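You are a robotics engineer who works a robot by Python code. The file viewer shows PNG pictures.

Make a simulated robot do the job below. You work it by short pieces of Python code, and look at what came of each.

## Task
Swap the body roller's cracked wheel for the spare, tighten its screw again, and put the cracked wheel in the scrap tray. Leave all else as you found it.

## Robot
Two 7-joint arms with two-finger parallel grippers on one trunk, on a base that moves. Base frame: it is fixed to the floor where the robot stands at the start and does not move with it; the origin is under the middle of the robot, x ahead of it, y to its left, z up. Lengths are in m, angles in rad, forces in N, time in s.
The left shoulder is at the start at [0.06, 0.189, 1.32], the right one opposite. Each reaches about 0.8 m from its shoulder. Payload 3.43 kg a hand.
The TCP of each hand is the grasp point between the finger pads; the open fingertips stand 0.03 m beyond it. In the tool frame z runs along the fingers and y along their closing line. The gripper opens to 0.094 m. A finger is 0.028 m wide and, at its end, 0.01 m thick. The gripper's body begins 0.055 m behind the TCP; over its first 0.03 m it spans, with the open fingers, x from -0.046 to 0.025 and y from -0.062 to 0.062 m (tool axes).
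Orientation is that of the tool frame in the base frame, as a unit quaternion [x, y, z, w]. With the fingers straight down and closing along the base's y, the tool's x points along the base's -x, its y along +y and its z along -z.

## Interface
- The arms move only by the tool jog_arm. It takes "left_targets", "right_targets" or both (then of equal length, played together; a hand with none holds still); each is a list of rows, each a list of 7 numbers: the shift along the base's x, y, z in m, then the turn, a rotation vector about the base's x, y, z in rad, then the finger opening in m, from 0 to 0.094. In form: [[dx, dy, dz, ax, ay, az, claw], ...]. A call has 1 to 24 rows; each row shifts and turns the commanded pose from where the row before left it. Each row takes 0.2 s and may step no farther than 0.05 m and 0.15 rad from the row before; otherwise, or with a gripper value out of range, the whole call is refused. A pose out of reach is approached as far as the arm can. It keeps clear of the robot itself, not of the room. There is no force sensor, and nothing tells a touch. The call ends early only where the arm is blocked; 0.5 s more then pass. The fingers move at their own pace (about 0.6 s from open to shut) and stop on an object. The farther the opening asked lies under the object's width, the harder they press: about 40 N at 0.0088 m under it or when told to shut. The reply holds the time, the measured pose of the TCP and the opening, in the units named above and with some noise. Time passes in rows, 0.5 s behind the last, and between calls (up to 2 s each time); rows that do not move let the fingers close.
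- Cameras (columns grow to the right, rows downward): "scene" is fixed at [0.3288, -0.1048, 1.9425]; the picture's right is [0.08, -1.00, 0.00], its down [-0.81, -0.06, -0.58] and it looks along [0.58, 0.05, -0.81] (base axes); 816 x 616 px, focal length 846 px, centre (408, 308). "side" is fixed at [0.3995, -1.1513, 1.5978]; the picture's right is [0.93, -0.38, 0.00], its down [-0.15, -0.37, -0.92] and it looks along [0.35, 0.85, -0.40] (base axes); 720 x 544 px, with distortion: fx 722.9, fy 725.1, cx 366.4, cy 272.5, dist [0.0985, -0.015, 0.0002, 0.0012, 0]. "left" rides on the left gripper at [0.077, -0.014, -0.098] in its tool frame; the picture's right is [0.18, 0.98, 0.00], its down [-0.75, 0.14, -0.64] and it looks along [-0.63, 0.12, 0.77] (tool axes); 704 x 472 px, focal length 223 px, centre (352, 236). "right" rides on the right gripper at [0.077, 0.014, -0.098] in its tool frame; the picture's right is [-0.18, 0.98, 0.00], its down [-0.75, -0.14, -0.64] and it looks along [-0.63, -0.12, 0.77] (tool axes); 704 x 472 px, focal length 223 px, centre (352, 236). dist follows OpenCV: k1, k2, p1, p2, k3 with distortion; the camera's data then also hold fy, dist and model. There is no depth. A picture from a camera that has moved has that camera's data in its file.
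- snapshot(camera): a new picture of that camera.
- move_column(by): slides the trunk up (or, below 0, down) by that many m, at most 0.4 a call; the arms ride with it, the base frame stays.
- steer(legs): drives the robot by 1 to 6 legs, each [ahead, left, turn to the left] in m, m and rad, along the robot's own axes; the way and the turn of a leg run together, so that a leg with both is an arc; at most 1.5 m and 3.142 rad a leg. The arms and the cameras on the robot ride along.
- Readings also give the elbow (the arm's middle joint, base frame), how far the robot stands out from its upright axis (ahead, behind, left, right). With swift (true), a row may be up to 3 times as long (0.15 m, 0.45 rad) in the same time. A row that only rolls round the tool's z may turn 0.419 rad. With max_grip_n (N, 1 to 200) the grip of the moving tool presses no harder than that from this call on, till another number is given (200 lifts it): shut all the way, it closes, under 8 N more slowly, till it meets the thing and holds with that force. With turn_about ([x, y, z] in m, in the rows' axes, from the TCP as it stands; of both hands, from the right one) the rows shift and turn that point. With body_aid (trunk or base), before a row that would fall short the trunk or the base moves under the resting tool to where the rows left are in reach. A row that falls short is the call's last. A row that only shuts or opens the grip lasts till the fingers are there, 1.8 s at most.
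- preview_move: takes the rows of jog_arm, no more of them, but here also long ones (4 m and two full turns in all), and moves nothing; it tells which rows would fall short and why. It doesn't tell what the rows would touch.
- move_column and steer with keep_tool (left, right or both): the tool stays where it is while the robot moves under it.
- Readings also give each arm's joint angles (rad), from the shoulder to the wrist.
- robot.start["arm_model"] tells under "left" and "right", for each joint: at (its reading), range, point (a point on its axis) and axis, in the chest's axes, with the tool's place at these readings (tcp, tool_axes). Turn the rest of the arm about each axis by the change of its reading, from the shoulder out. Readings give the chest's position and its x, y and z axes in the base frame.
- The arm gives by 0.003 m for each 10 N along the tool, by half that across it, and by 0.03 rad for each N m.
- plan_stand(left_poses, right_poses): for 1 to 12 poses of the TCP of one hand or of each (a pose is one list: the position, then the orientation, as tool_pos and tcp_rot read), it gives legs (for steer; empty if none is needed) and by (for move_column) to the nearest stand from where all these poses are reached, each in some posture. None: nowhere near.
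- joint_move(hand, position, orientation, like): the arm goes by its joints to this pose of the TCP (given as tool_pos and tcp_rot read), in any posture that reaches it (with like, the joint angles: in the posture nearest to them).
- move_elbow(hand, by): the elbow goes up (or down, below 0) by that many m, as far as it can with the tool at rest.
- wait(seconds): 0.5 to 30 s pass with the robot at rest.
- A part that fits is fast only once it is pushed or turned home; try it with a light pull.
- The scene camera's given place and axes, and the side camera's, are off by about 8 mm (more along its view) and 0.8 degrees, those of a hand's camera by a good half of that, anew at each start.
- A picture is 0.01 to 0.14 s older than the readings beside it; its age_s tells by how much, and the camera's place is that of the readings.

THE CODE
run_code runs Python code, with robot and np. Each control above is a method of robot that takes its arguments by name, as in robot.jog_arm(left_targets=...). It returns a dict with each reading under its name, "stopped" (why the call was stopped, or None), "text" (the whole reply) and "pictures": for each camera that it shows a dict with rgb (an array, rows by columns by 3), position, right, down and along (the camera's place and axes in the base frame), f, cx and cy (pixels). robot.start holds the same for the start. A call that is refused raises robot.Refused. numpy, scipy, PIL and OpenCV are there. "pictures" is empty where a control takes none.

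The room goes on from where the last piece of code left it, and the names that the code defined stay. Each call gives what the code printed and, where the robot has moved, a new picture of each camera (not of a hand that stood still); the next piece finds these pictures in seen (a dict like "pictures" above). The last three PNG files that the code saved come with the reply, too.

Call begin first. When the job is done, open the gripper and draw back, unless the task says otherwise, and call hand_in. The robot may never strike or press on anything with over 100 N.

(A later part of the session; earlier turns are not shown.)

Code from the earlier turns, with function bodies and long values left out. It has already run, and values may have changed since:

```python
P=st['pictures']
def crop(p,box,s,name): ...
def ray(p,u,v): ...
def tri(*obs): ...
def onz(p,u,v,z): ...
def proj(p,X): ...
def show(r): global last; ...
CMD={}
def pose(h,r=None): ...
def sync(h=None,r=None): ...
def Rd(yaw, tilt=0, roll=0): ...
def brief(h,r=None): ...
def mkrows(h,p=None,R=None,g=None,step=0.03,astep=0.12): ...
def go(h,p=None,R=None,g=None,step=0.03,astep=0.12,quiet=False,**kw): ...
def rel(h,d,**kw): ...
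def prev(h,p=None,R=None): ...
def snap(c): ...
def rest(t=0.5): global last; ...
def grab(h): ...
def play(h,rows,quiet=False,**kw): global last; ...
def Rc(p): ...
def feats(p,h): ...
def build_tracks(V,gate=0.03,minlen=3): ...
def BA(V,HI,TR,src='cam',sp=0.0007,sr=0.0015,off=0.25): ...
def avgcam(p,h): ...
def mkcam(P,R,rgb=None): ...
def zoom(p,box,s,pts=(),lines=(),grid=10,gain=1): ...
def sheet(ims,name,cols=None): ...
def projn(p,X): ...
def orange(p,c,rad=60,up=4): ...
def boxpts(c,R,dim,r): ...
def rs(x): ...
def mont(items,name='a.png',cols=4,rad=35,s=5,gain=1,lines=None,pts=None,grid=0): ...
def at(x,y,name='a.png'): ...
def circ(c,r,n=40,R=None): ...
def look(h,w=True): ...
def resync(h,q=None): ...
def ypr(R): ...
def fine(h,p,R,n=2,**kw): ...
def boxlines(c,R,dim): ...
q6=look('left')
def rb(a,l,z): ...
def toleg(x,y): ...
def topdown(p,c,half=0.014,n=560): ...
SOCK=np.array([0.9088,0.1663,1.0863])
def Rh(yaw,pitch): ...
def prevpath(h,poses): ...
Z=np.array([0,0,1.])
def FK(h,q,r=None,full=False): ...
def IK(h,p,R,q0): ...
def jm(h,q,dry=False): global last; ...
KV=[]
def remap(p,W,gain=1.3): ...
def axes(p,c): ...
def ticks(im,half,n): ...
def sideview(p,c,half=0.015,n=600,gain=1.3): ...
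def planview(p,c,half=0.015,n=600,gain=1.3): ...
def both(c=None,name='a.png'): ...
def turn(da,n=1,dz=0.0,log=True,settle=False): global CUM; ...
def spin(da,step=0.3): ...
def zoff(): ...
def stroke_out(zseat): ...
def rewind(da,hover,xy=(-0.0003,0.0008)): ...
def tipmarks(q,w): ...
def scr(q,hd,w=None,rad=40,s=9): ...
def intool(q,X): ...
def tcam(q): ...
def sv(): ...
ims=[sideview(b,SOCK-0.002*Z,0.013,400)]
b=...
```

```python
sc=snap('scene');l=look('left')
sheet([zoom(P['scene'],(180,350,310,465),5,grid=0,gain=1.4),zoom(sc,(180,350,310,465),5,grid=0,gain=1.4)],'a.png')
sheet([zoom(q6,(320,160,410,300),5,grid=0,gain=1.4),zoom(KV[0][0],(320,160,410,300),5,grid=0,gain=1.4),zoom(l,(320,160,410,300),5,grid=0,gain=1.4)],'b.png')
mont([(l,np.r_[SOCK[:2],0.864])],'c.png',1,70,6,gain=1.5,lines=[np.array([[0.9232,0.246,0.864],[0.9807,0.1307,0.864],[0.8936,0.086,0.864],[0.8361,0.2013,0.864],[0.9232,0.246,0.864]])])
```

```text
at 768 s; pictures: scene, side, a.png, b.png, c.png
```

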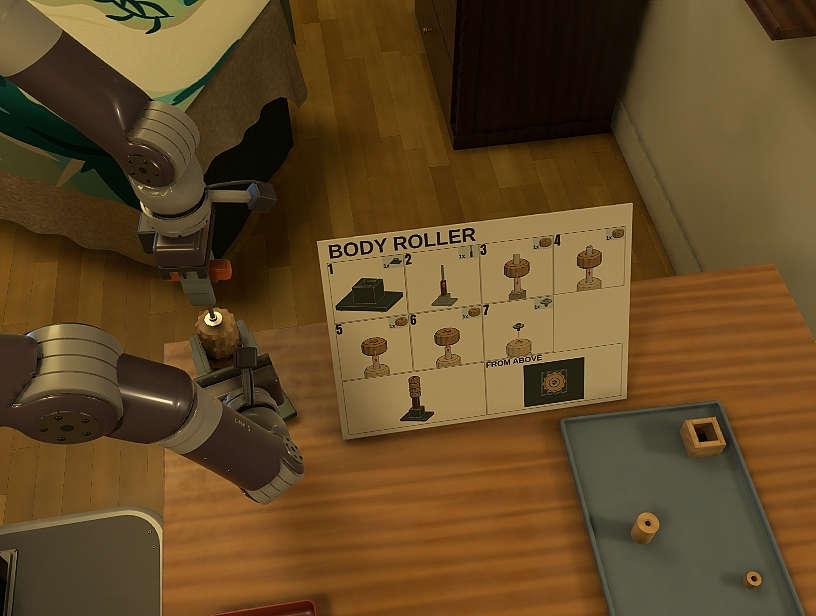

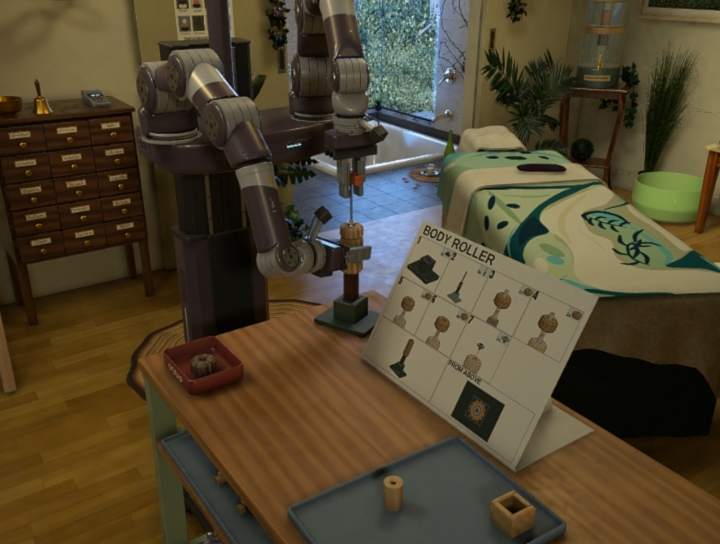

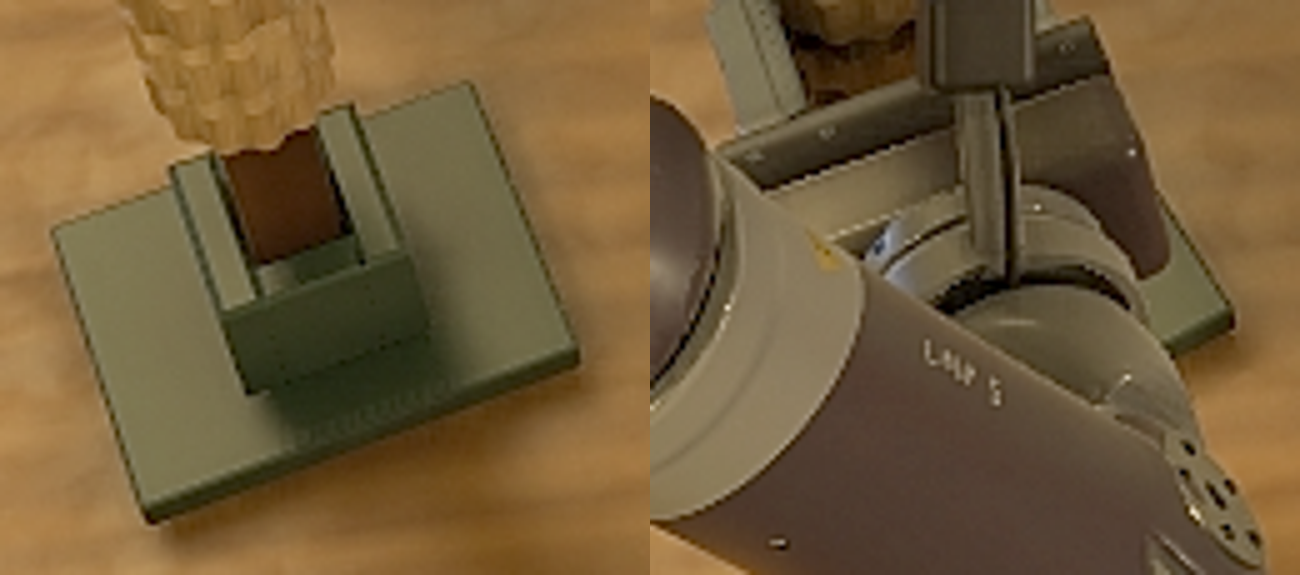

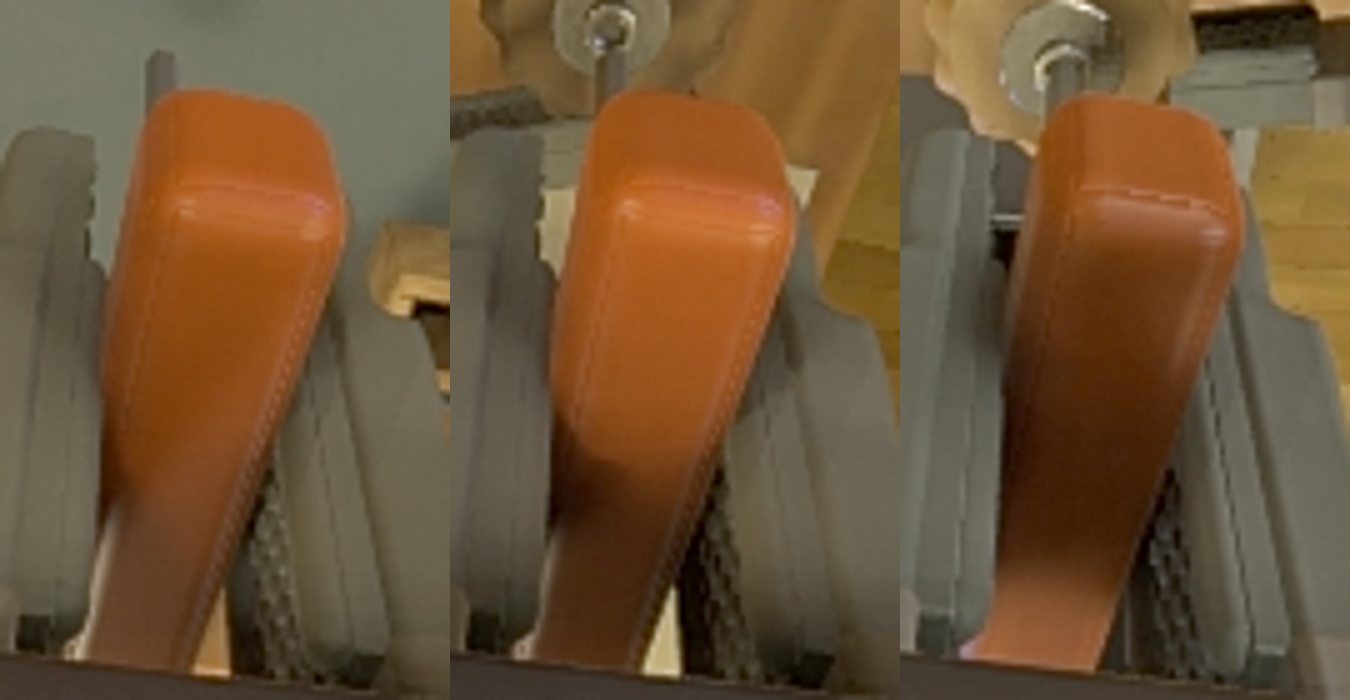

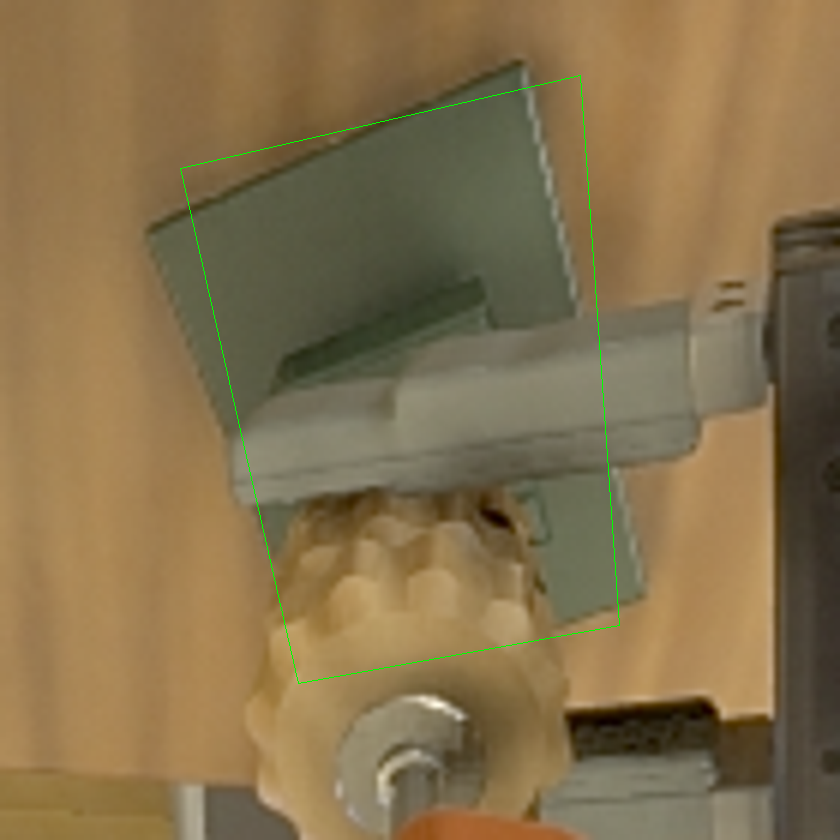

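```python
def zmeas():
    a=look('left');return a,(a['tp']-SOCK)[2]
def pullout():
    turn(np.radians(9),log=False)
    rel('left',[0,0,0.012],step=0.0015,quiet=True)
def hover(yawdeg,xy,z,da):
    spin(np.radians(da));a=resync('left')
    go('left',SOCK+[xy[0],xy[1],z],Rd(np.radians(yawdeg)),step=0.002,quiet=True)
pullout();a,b=both(name=None);im0=sideview(b,SOCK,0.015,600)
hover(45,(0.0005,0.0015),0.0912,300);a,b=both(SOCK+0.002*Z)
```

```text
L tcp-SOCK [ 1.1  2.4 97.6] cmd [ 0.2  0.9 96.1] yaw deg 105.0 lean [0.0014 0.0034] j7 -2.717 w 0.0216
L tcp-SOCK [ 0.1  1.4 91.7] cmd [ 0.5  1.5 91.2] yaw deg 45.2 lean [0.0051 0.0027] j7 2.527 w 0.0216
img right: R [ 0.5594 -0.8289] L [ 0.8273 -0.5618]
at 777 s; pictures: scene, left, side, a.png
```

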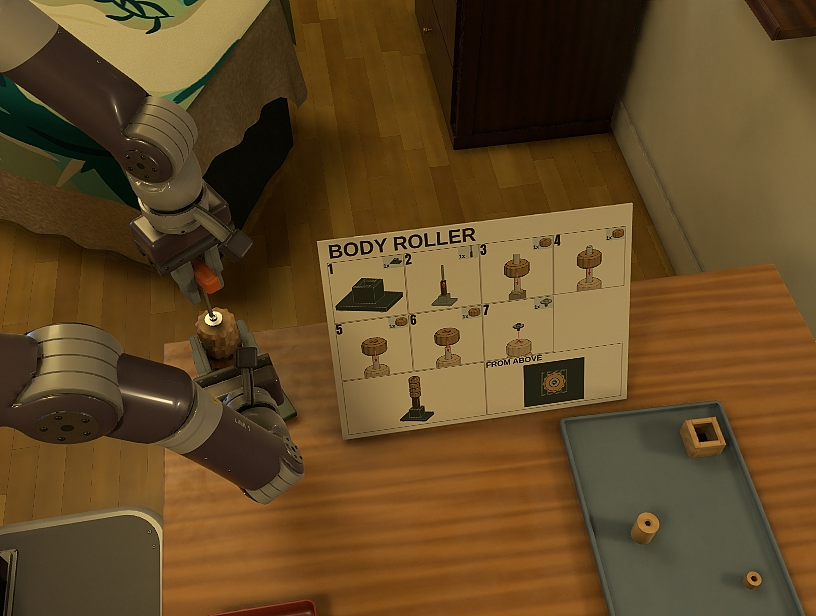

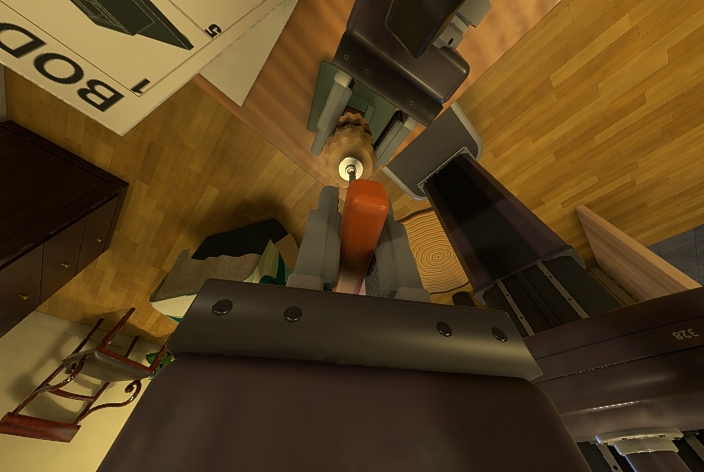

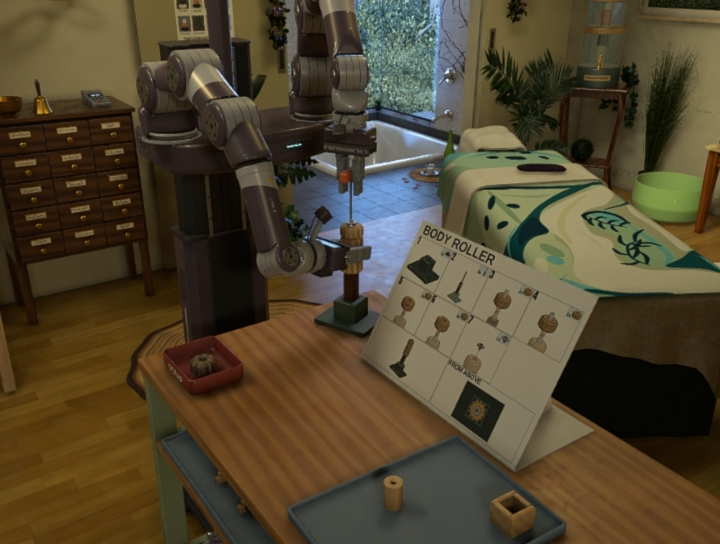

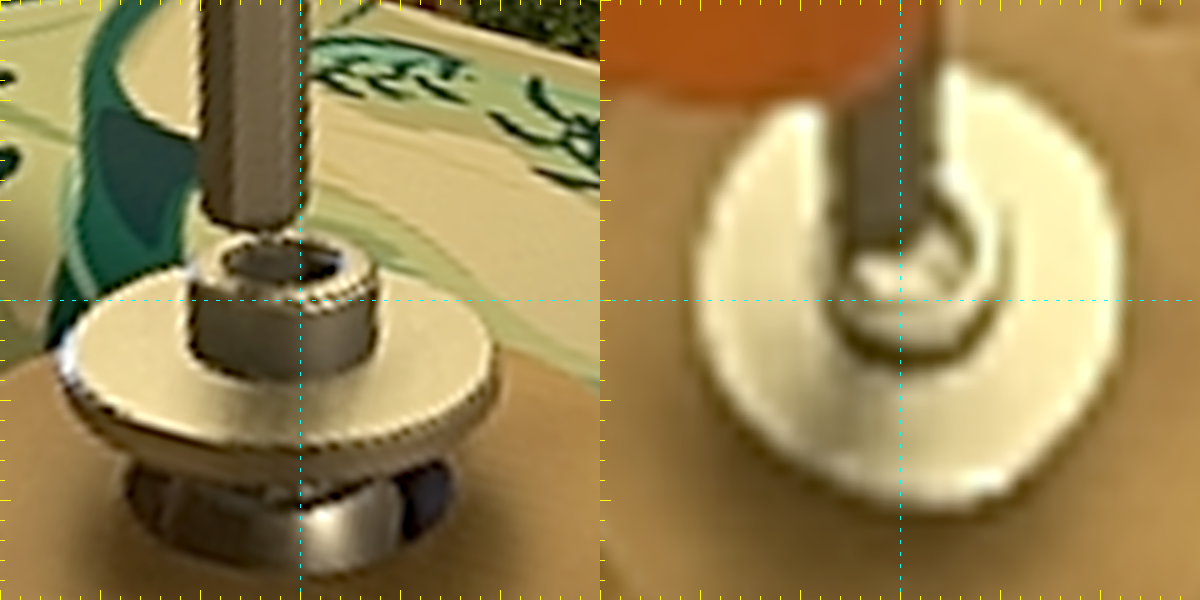

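```python
rel('left',[0.0005,-0.0013,-0.001],quiet=True);a,b=both(SOCK+0.002*Z)
```

```text
L tcp-SOCK [ 0.2 -1.1 89.9] cmd [ 1.   0.2 90.2] yaw deg 45.2 lean [0.0055 0.0024] j7 2.525 w 0.0216
img right: R [ 0.5597 -0.8287] L [ 0.8371 -0.5471]
at 778 s; pictures: scene, side, a.png
```

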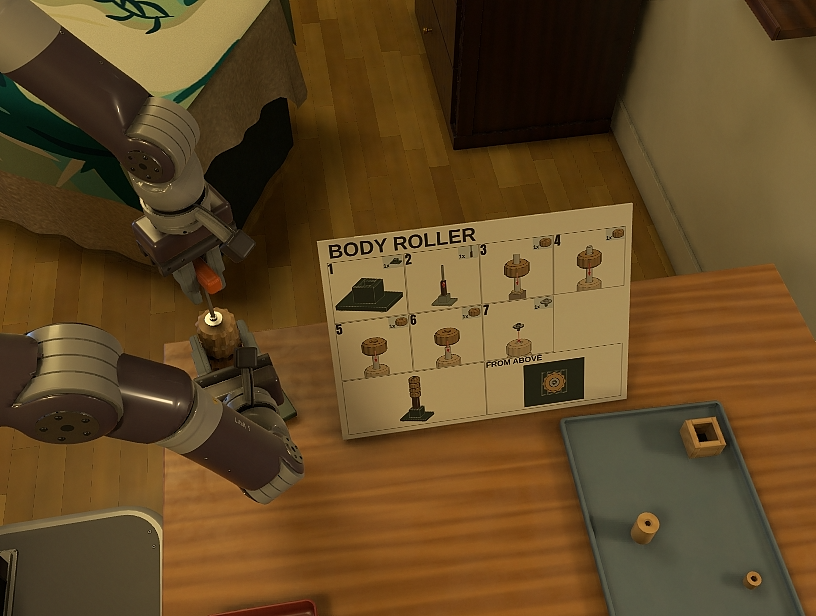

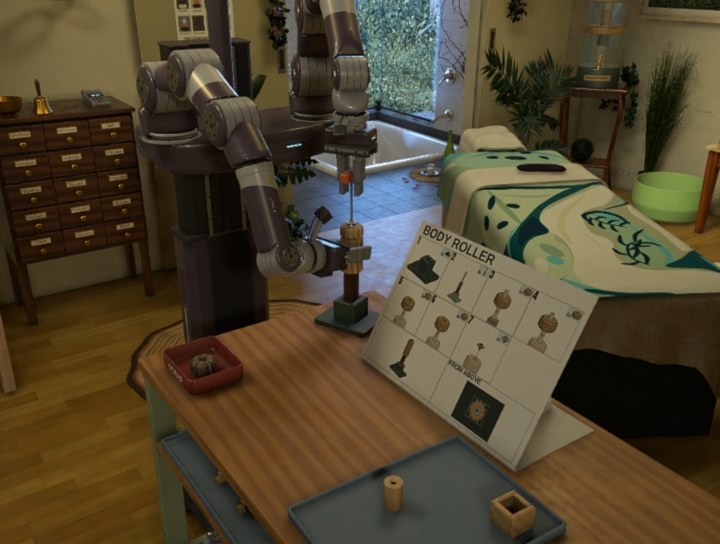

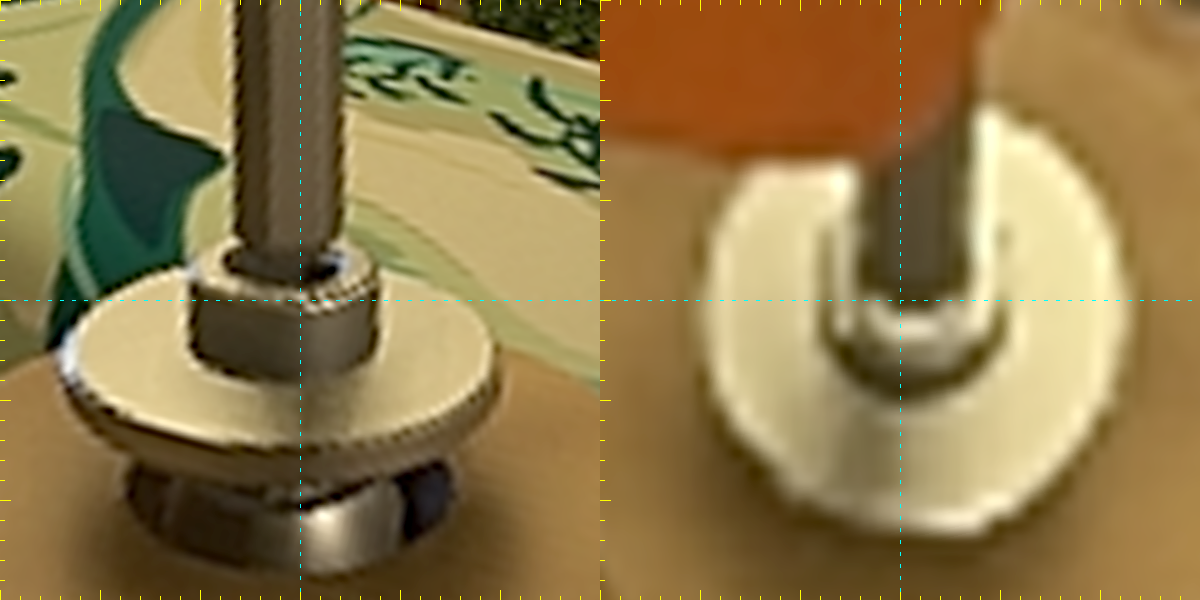

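```python
both(SOCK+0.002*Z)
```

```text
L tcp-SOCK [ 0.2 -1.1 90. ] cmd [ 1.   0.2 90.2] yaw deg 45.2 lean [0.0055 0.0023] j7 2.525 w 0.0216
img right: R [ 0.5597 -0.8287] L [ 0.8369 -0.5474]
at 779 s; pictures: scene, side, a.png
```

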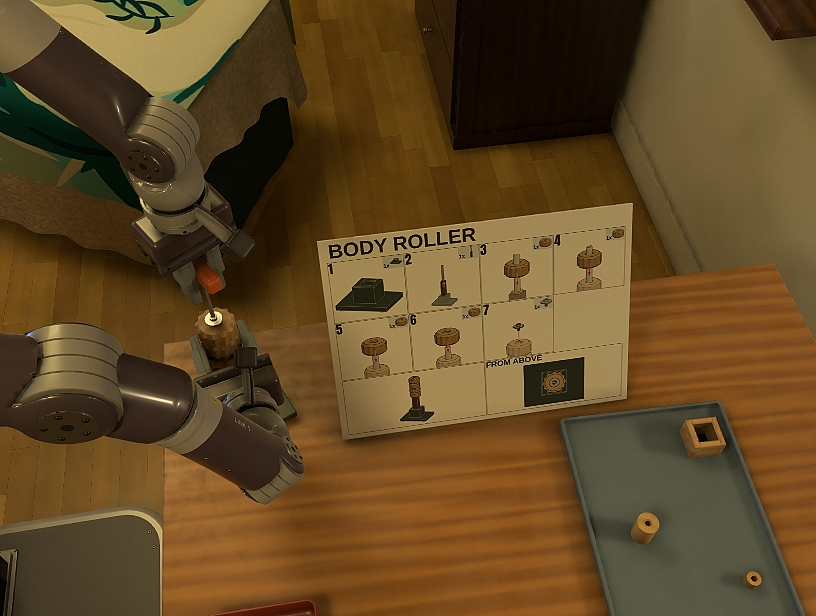

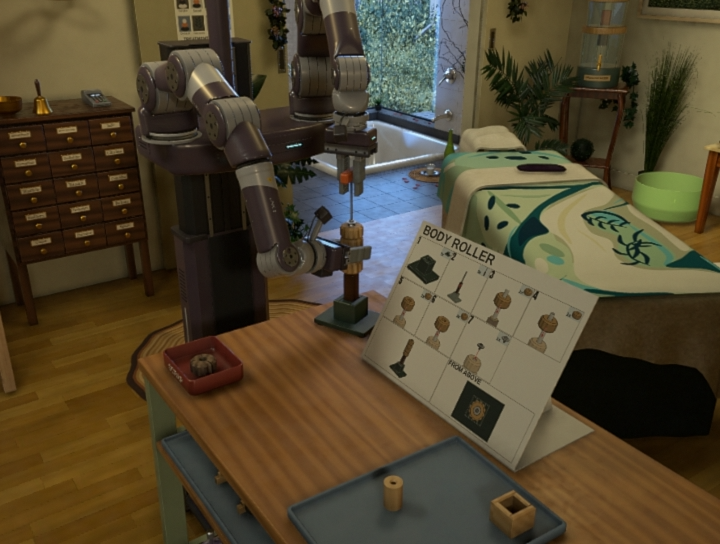

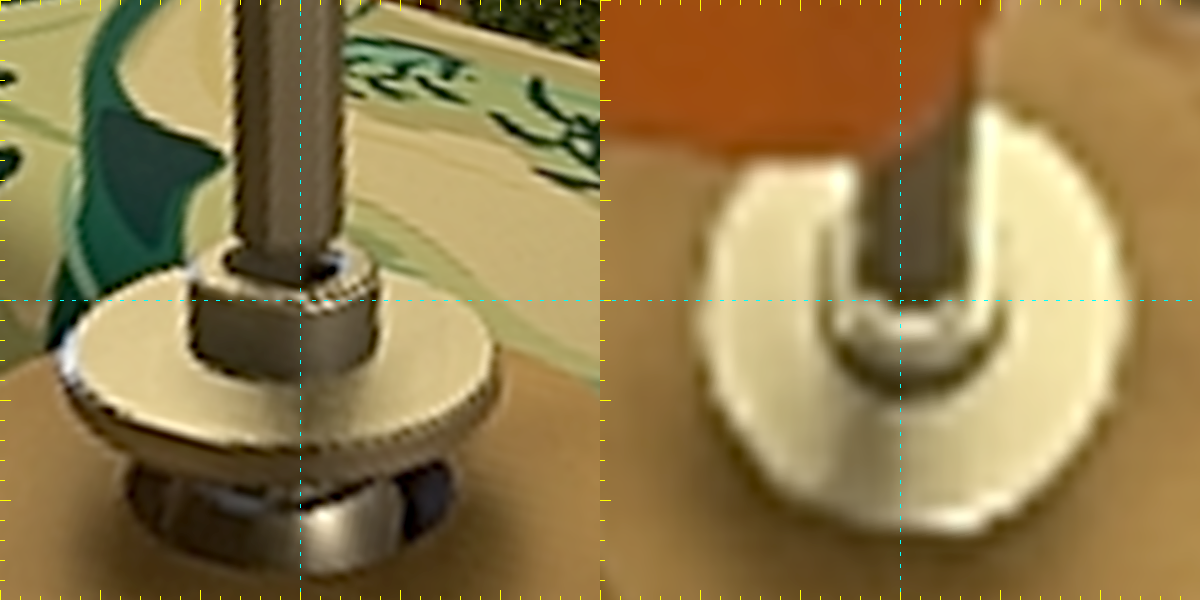

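```python
rel('left',[0,0,-0.005],step=0.001,quiet=True)
both(SOCK+0.002*Z)
```

```text
L tcp-SOCK [ 1.3  0.6 86.1] cmd [ 1.   0.2 85.2] yaw deg 45.1 lean [-0.0007 -0.0031] j7 2.517 w 0.0216
img right: R [ 0.5582 -0.8297] L [ 0.8386 -0.5447]
at 781 s; pictures: scene, left, side, a.png
```

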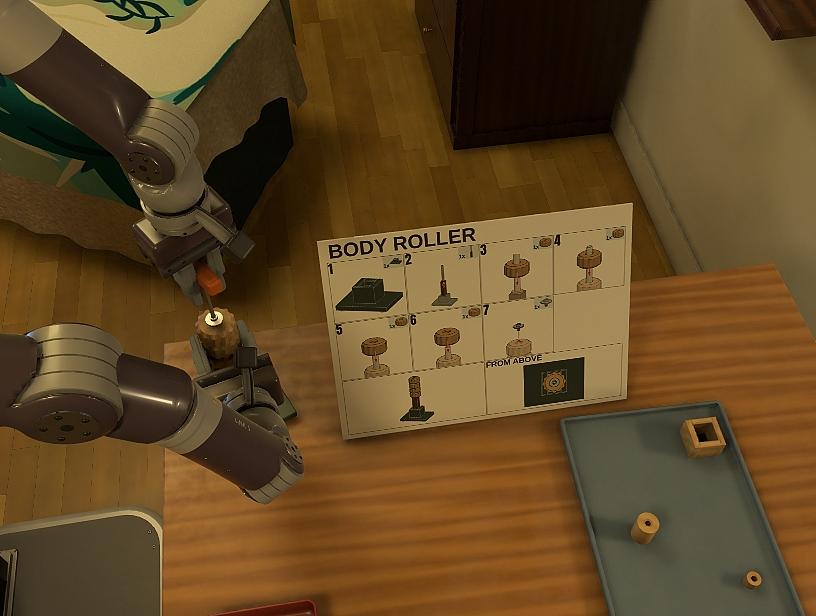

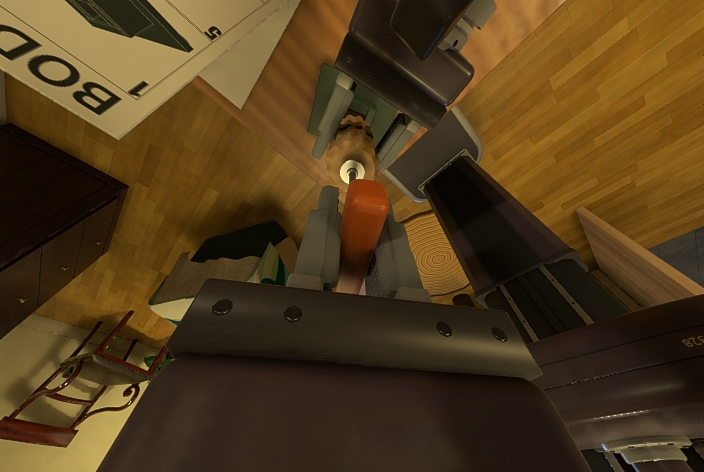

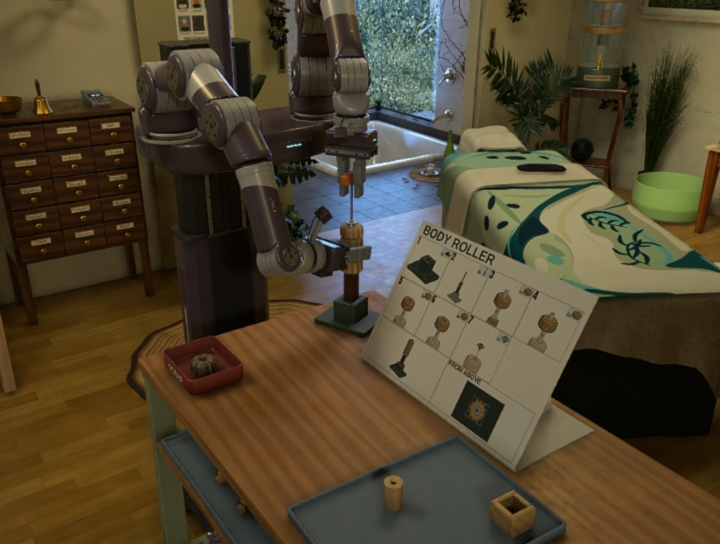

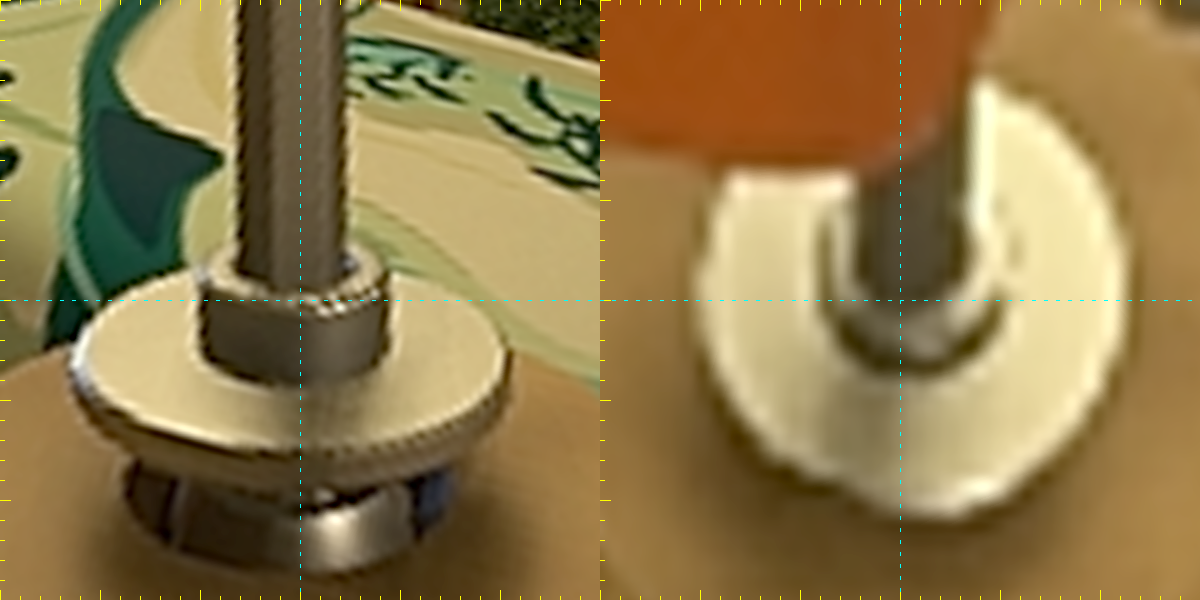

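```python
def stroke(total=-309,k=9,dz=-0.0008,lim=0.02):
    base=None
    for i in range(k):
        da=np.radians(total)/k
        e=turn(da,n=int(np.ceil(abs(da)/0.149)),dz=dz/k)
        if base is None: base=e
        if abs(e)>lim: print('lag limit');break
stroke()
both(SOCK+0.002*Z)
```

```text
cum -244.3 lagL 0.002 j1+j7 1.527 dz 0.6 xy [0.7 0.8] wL 0.0216 | rotR 0.005 wR 0.0514
cum -278.7 lagL -0.002 j1+j7 0.915 dz -0.0 xy [1.  0.7] wL 0.0216 | rotR 0.005 wR 0.0514
cum -313.0 lagL 0.002 j1+j7 0.323 dz 1.4 xy [0.7 0. ] wL 0.0216 | rotR 0.005 wR 0.0514
cum -347.3 lagL -0.002 j1+j7 -0.277 dz 1.5 xy [0.6 0.1] wL 0.0216 | rotR 0.005 wR 0.0514
cum -381.7 lagL 0.003 j1+j7 -0.876 dz 1.4 xy [0.7 0. ] wL 0.0216 | rotR 0.008 wR 0.0514
cum -416.0 lagL -0.002 j1+j7 -1.473 dz 1.4 xy [ 0.5 -0.3] wL 0.0216 | rotR 0.005 wR 0.0514
cum -450.3 lagL 0.005 j1+j7 -2.068 dz 1.4 xy [0.3 0.1] wL 0.0216 | rotR 0.008 wR 0.0514
cum -484.7 lagL -0.000 j1+j7 -2.669 dz 1.5 xy [ 0.3 -0.5] wL 0.0216 | rotR 0.005 wR 0.0514
cum -519.0 lagL 0.003 j1+j7 -3.265 dz 1.5 xy [-0.5  0.8] wL 0.0216 | rotR 0.008 wR 0.0514
L tcp-SOCK [ 0.8  1.  85.7] cmd [ 1.   0.2 84.4] yaw deg 96.3 lean [ 0.0039 -0.0008] j7 -2.868 w 0.0216
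img right: R [ 0.5596 -0.8288] L [0.9499 0.3126]
at 794 s; pictures: scene, left, side, a.png
```

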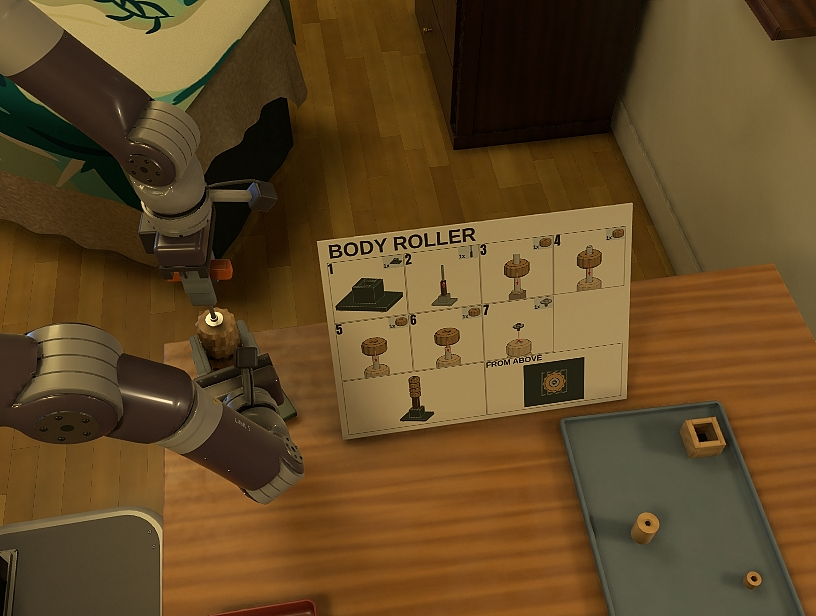

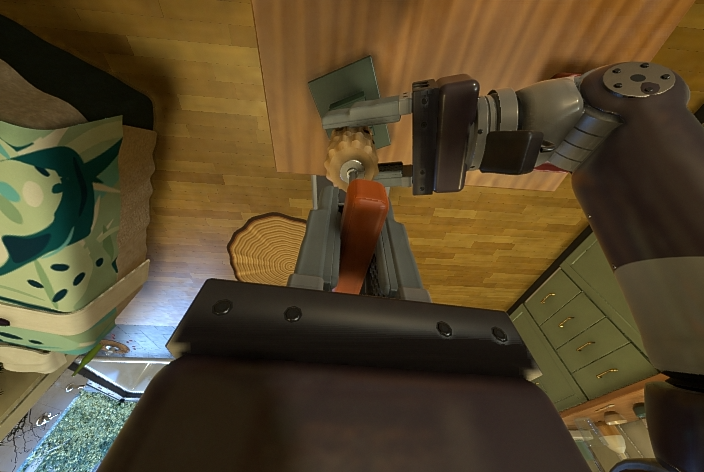

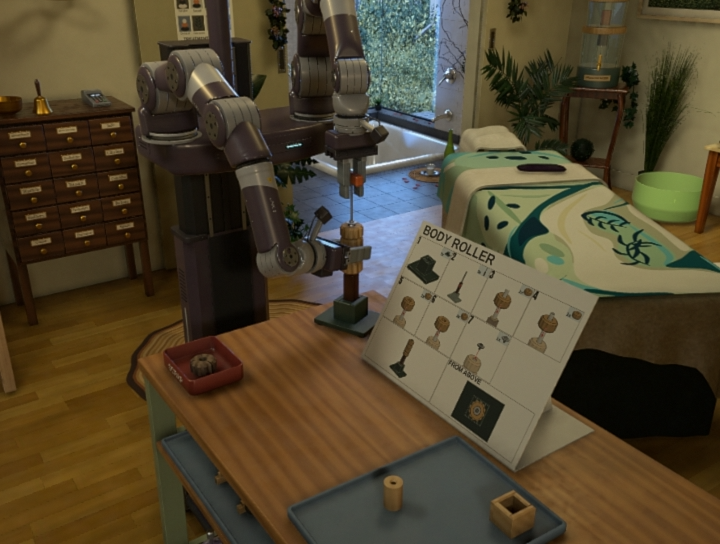

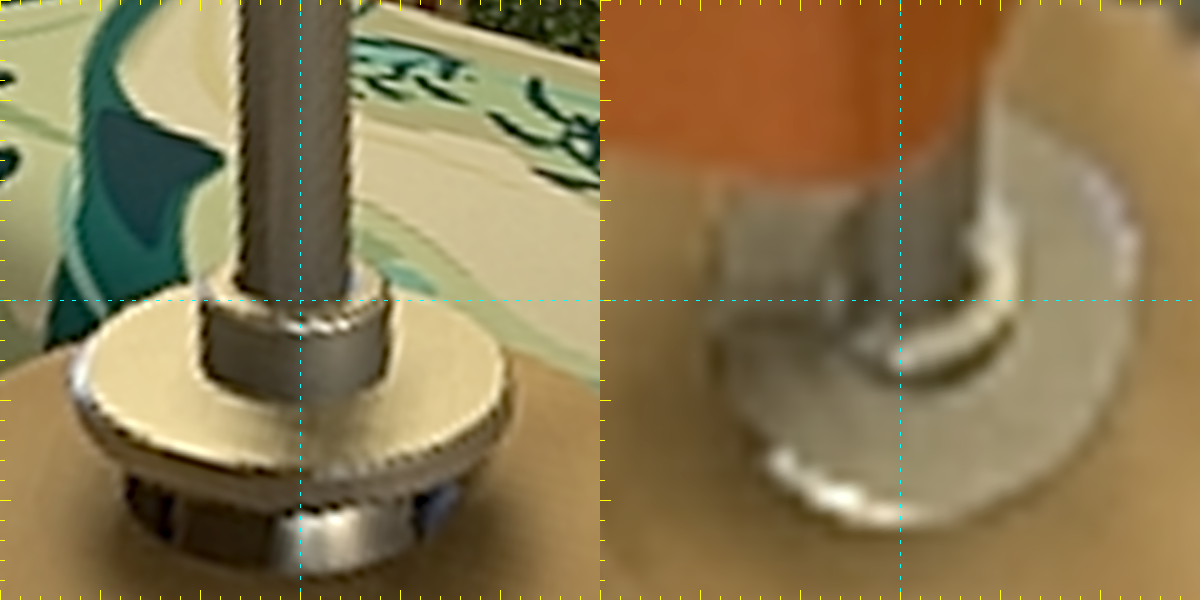

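```python
pullout()
a,z=zmeas();print('z after pullout',z*1e3)
hover(45,(0.001,0.0002),0.0895,300)
both(SOCK+0.002*Z)
```

```text
z after pullout 95.94001691518095
L tcp-SOCK [ 0.5  0.6 89.6] cmd [ 1.   0.2 89.5] yaw deg 45.3 lean [0.0016 0.002 ] j7 2.524 w 0.0216
img right: R [ 0.5601 -0.8285] L [ 0.8357 -0.5492]
at 803 s; pictures: scene, left, side, a.png
```

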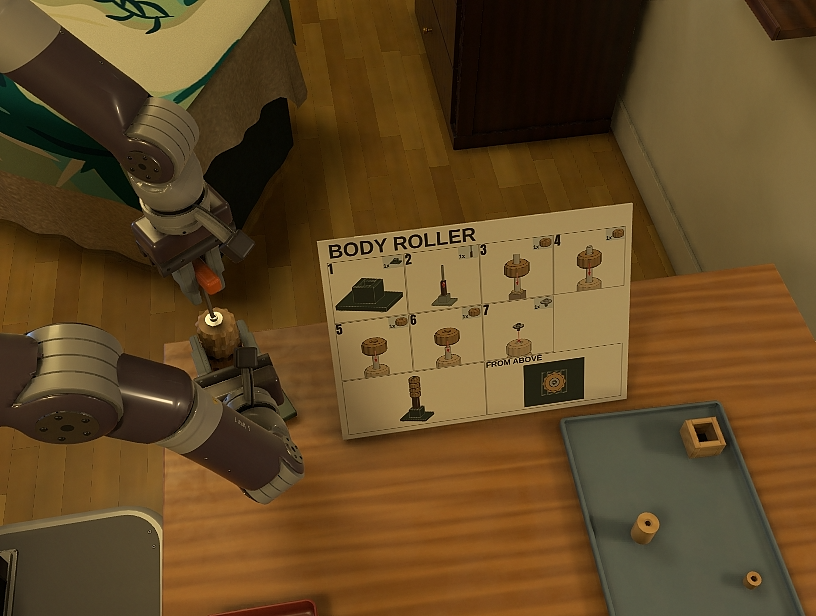

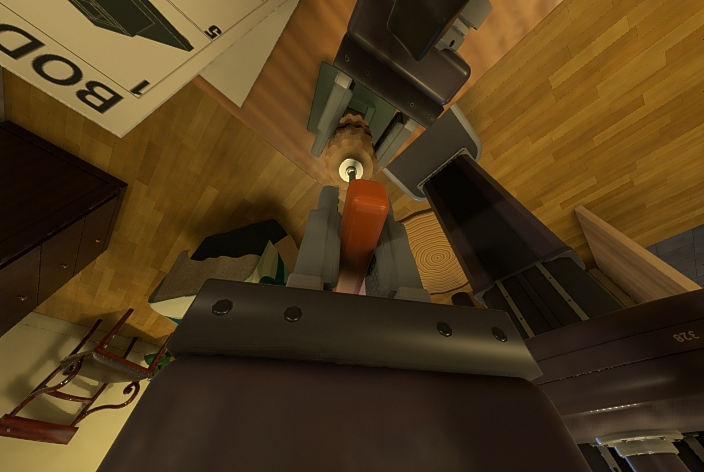

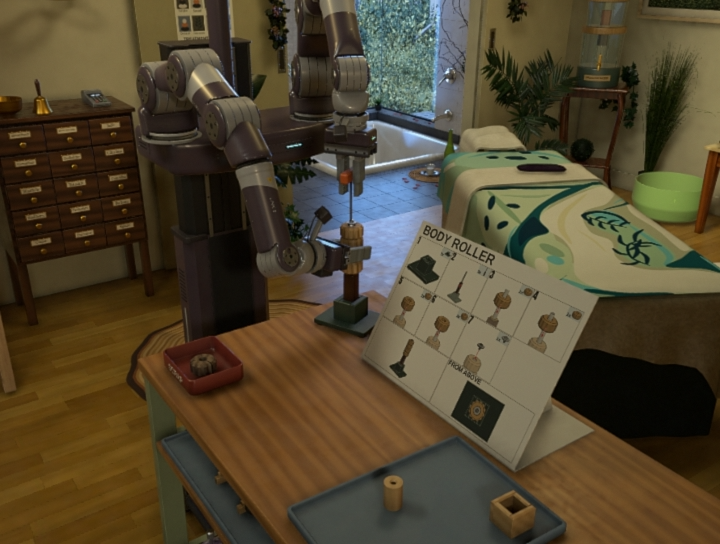

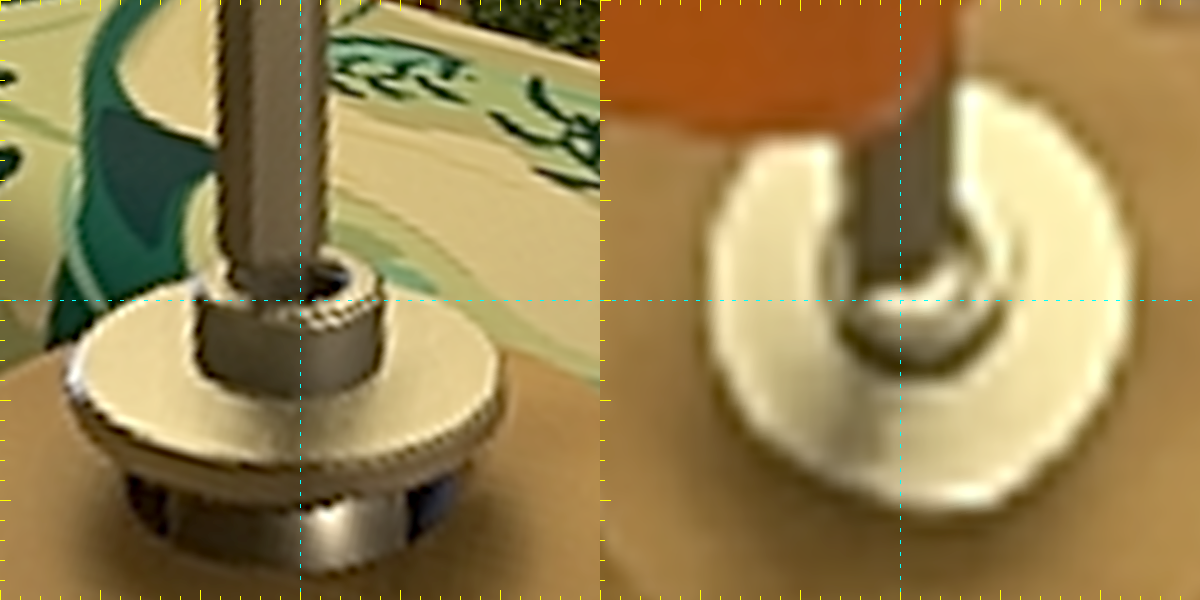

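```python
rel('left',[0.0006,-0.0006,0],quiet=True)
both(SOCK+0.002*Z)
```

```text
L tcp-SOCK [ 0.5  0.6 89.7] cmd [ 1.6 -0.4 89.5] yaw deg 45.3 lean [0.0017 0.002 ] j7 2.525 w 0.0216
img right: R [ 0.5601 -0.8285] L [ 0.8357 -0.5492]
at 804 s; pictures: scene, side, a.png
```

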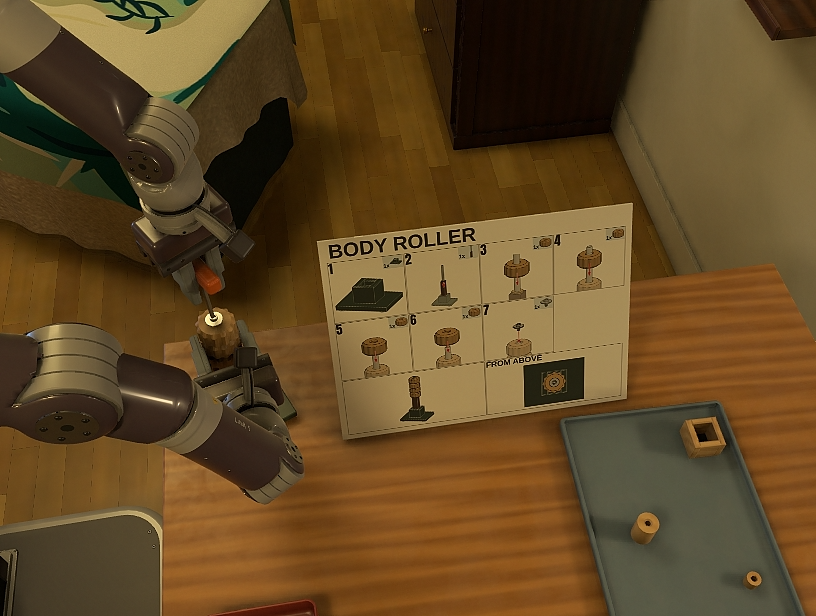

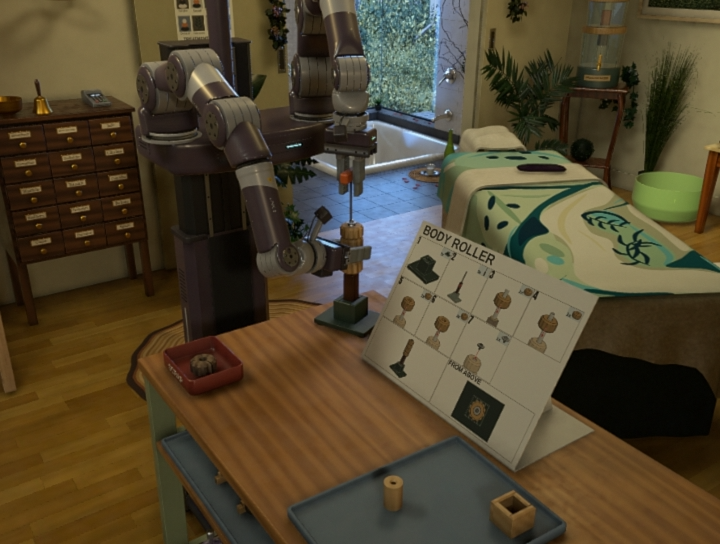

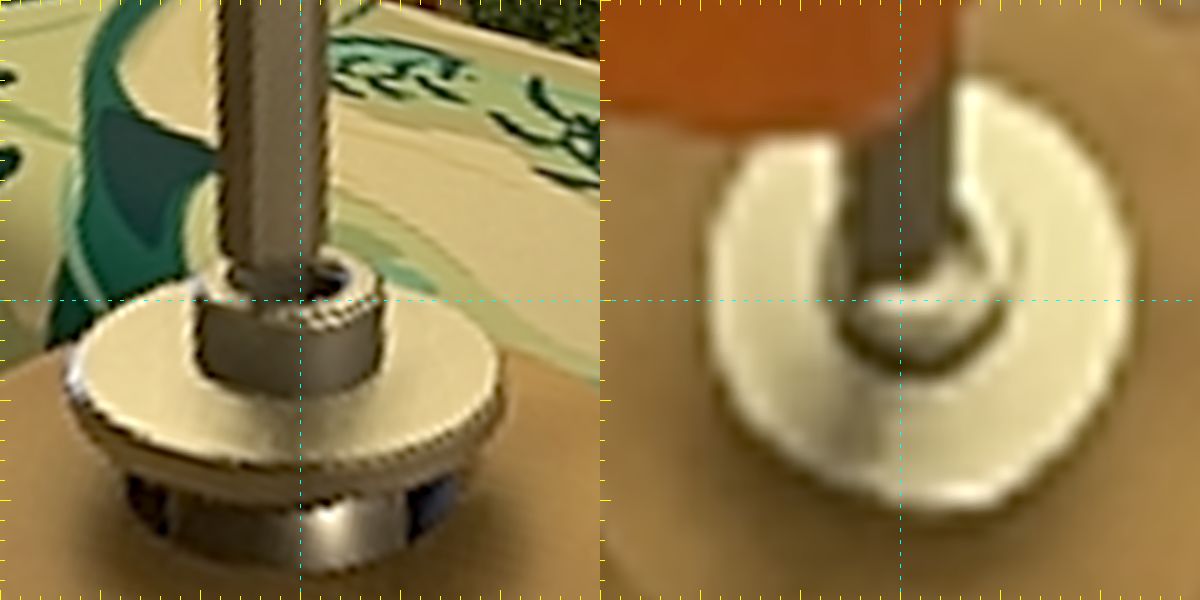

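```python
rel('left',[0.0002,-0.0002,-0.0003],quiet=True)
both(SOCK+0.002*Z)
```

```text
L tcp-SOCK [ 0.5  0.6 89.7] cmd [ 1.8 -0.6 89.2] yaw deg 45.3 lean [0.0017 0.002 ] j7 2.524 w 0.0216
img right: R [ 0.5601 -0.8285] L [ 0.8354 -0.5496]
at 804 s; pictures: scene, side, a.png
```

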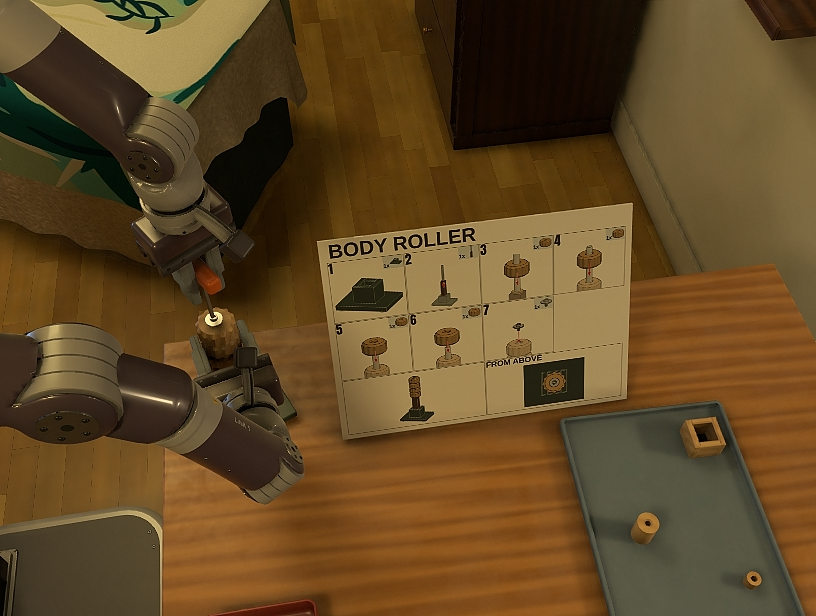

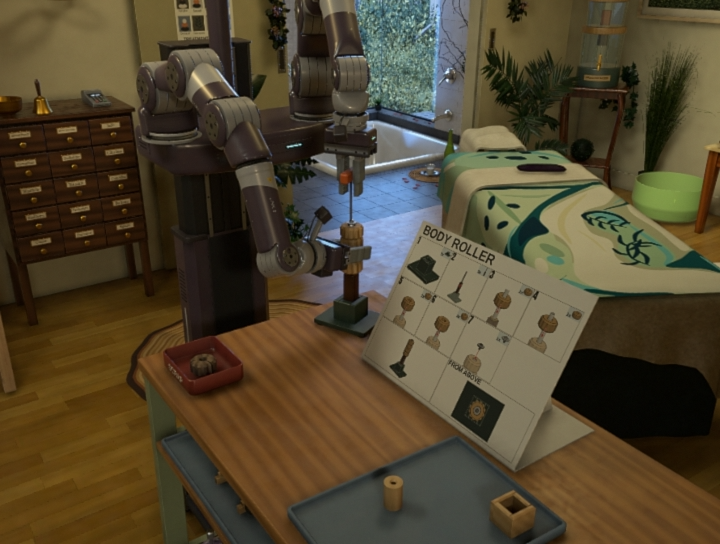

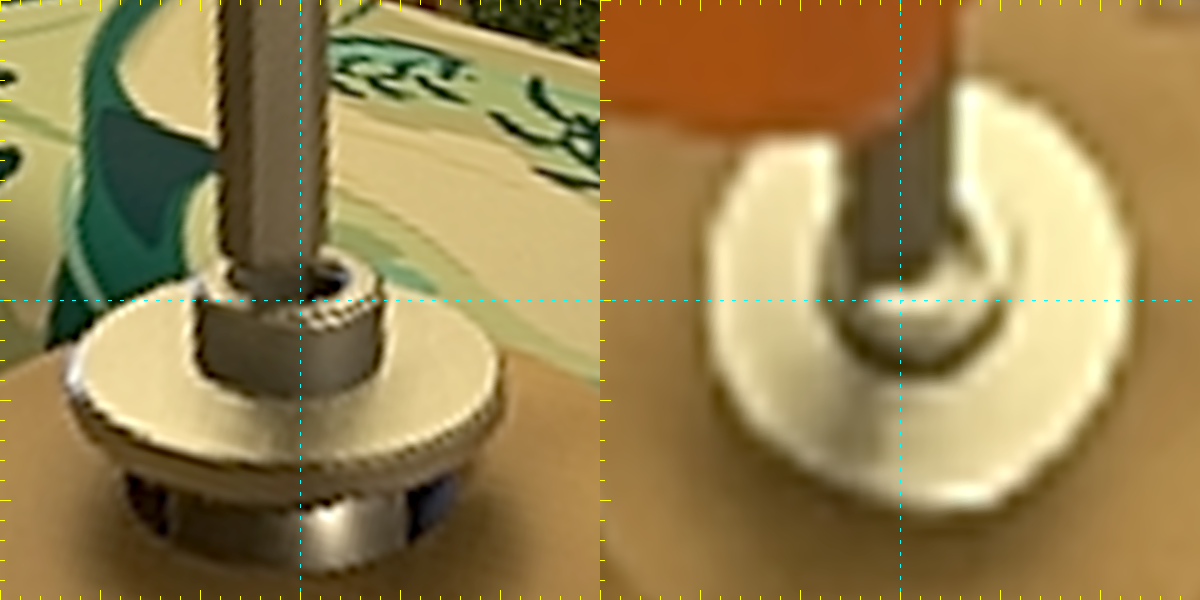

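```python
go('left',SOCK+[0.0012,-0.0002,0.0872],quiet=True,step=0.001)
both(SOCK+0.002*Z)
```

```text
L tcp-SOCK [-0.5 -0.1 87.5] cmd [ 1.2 -0.2 87.2] yaw deg 45.3 lean [0.0028 0.003 ] j7 2.527 w 0.0216
img right: R [ 0.5576 -0.8301] L [ 0.8327 -0.5537]
at 806 s; pictures: scene, side, a.png
```

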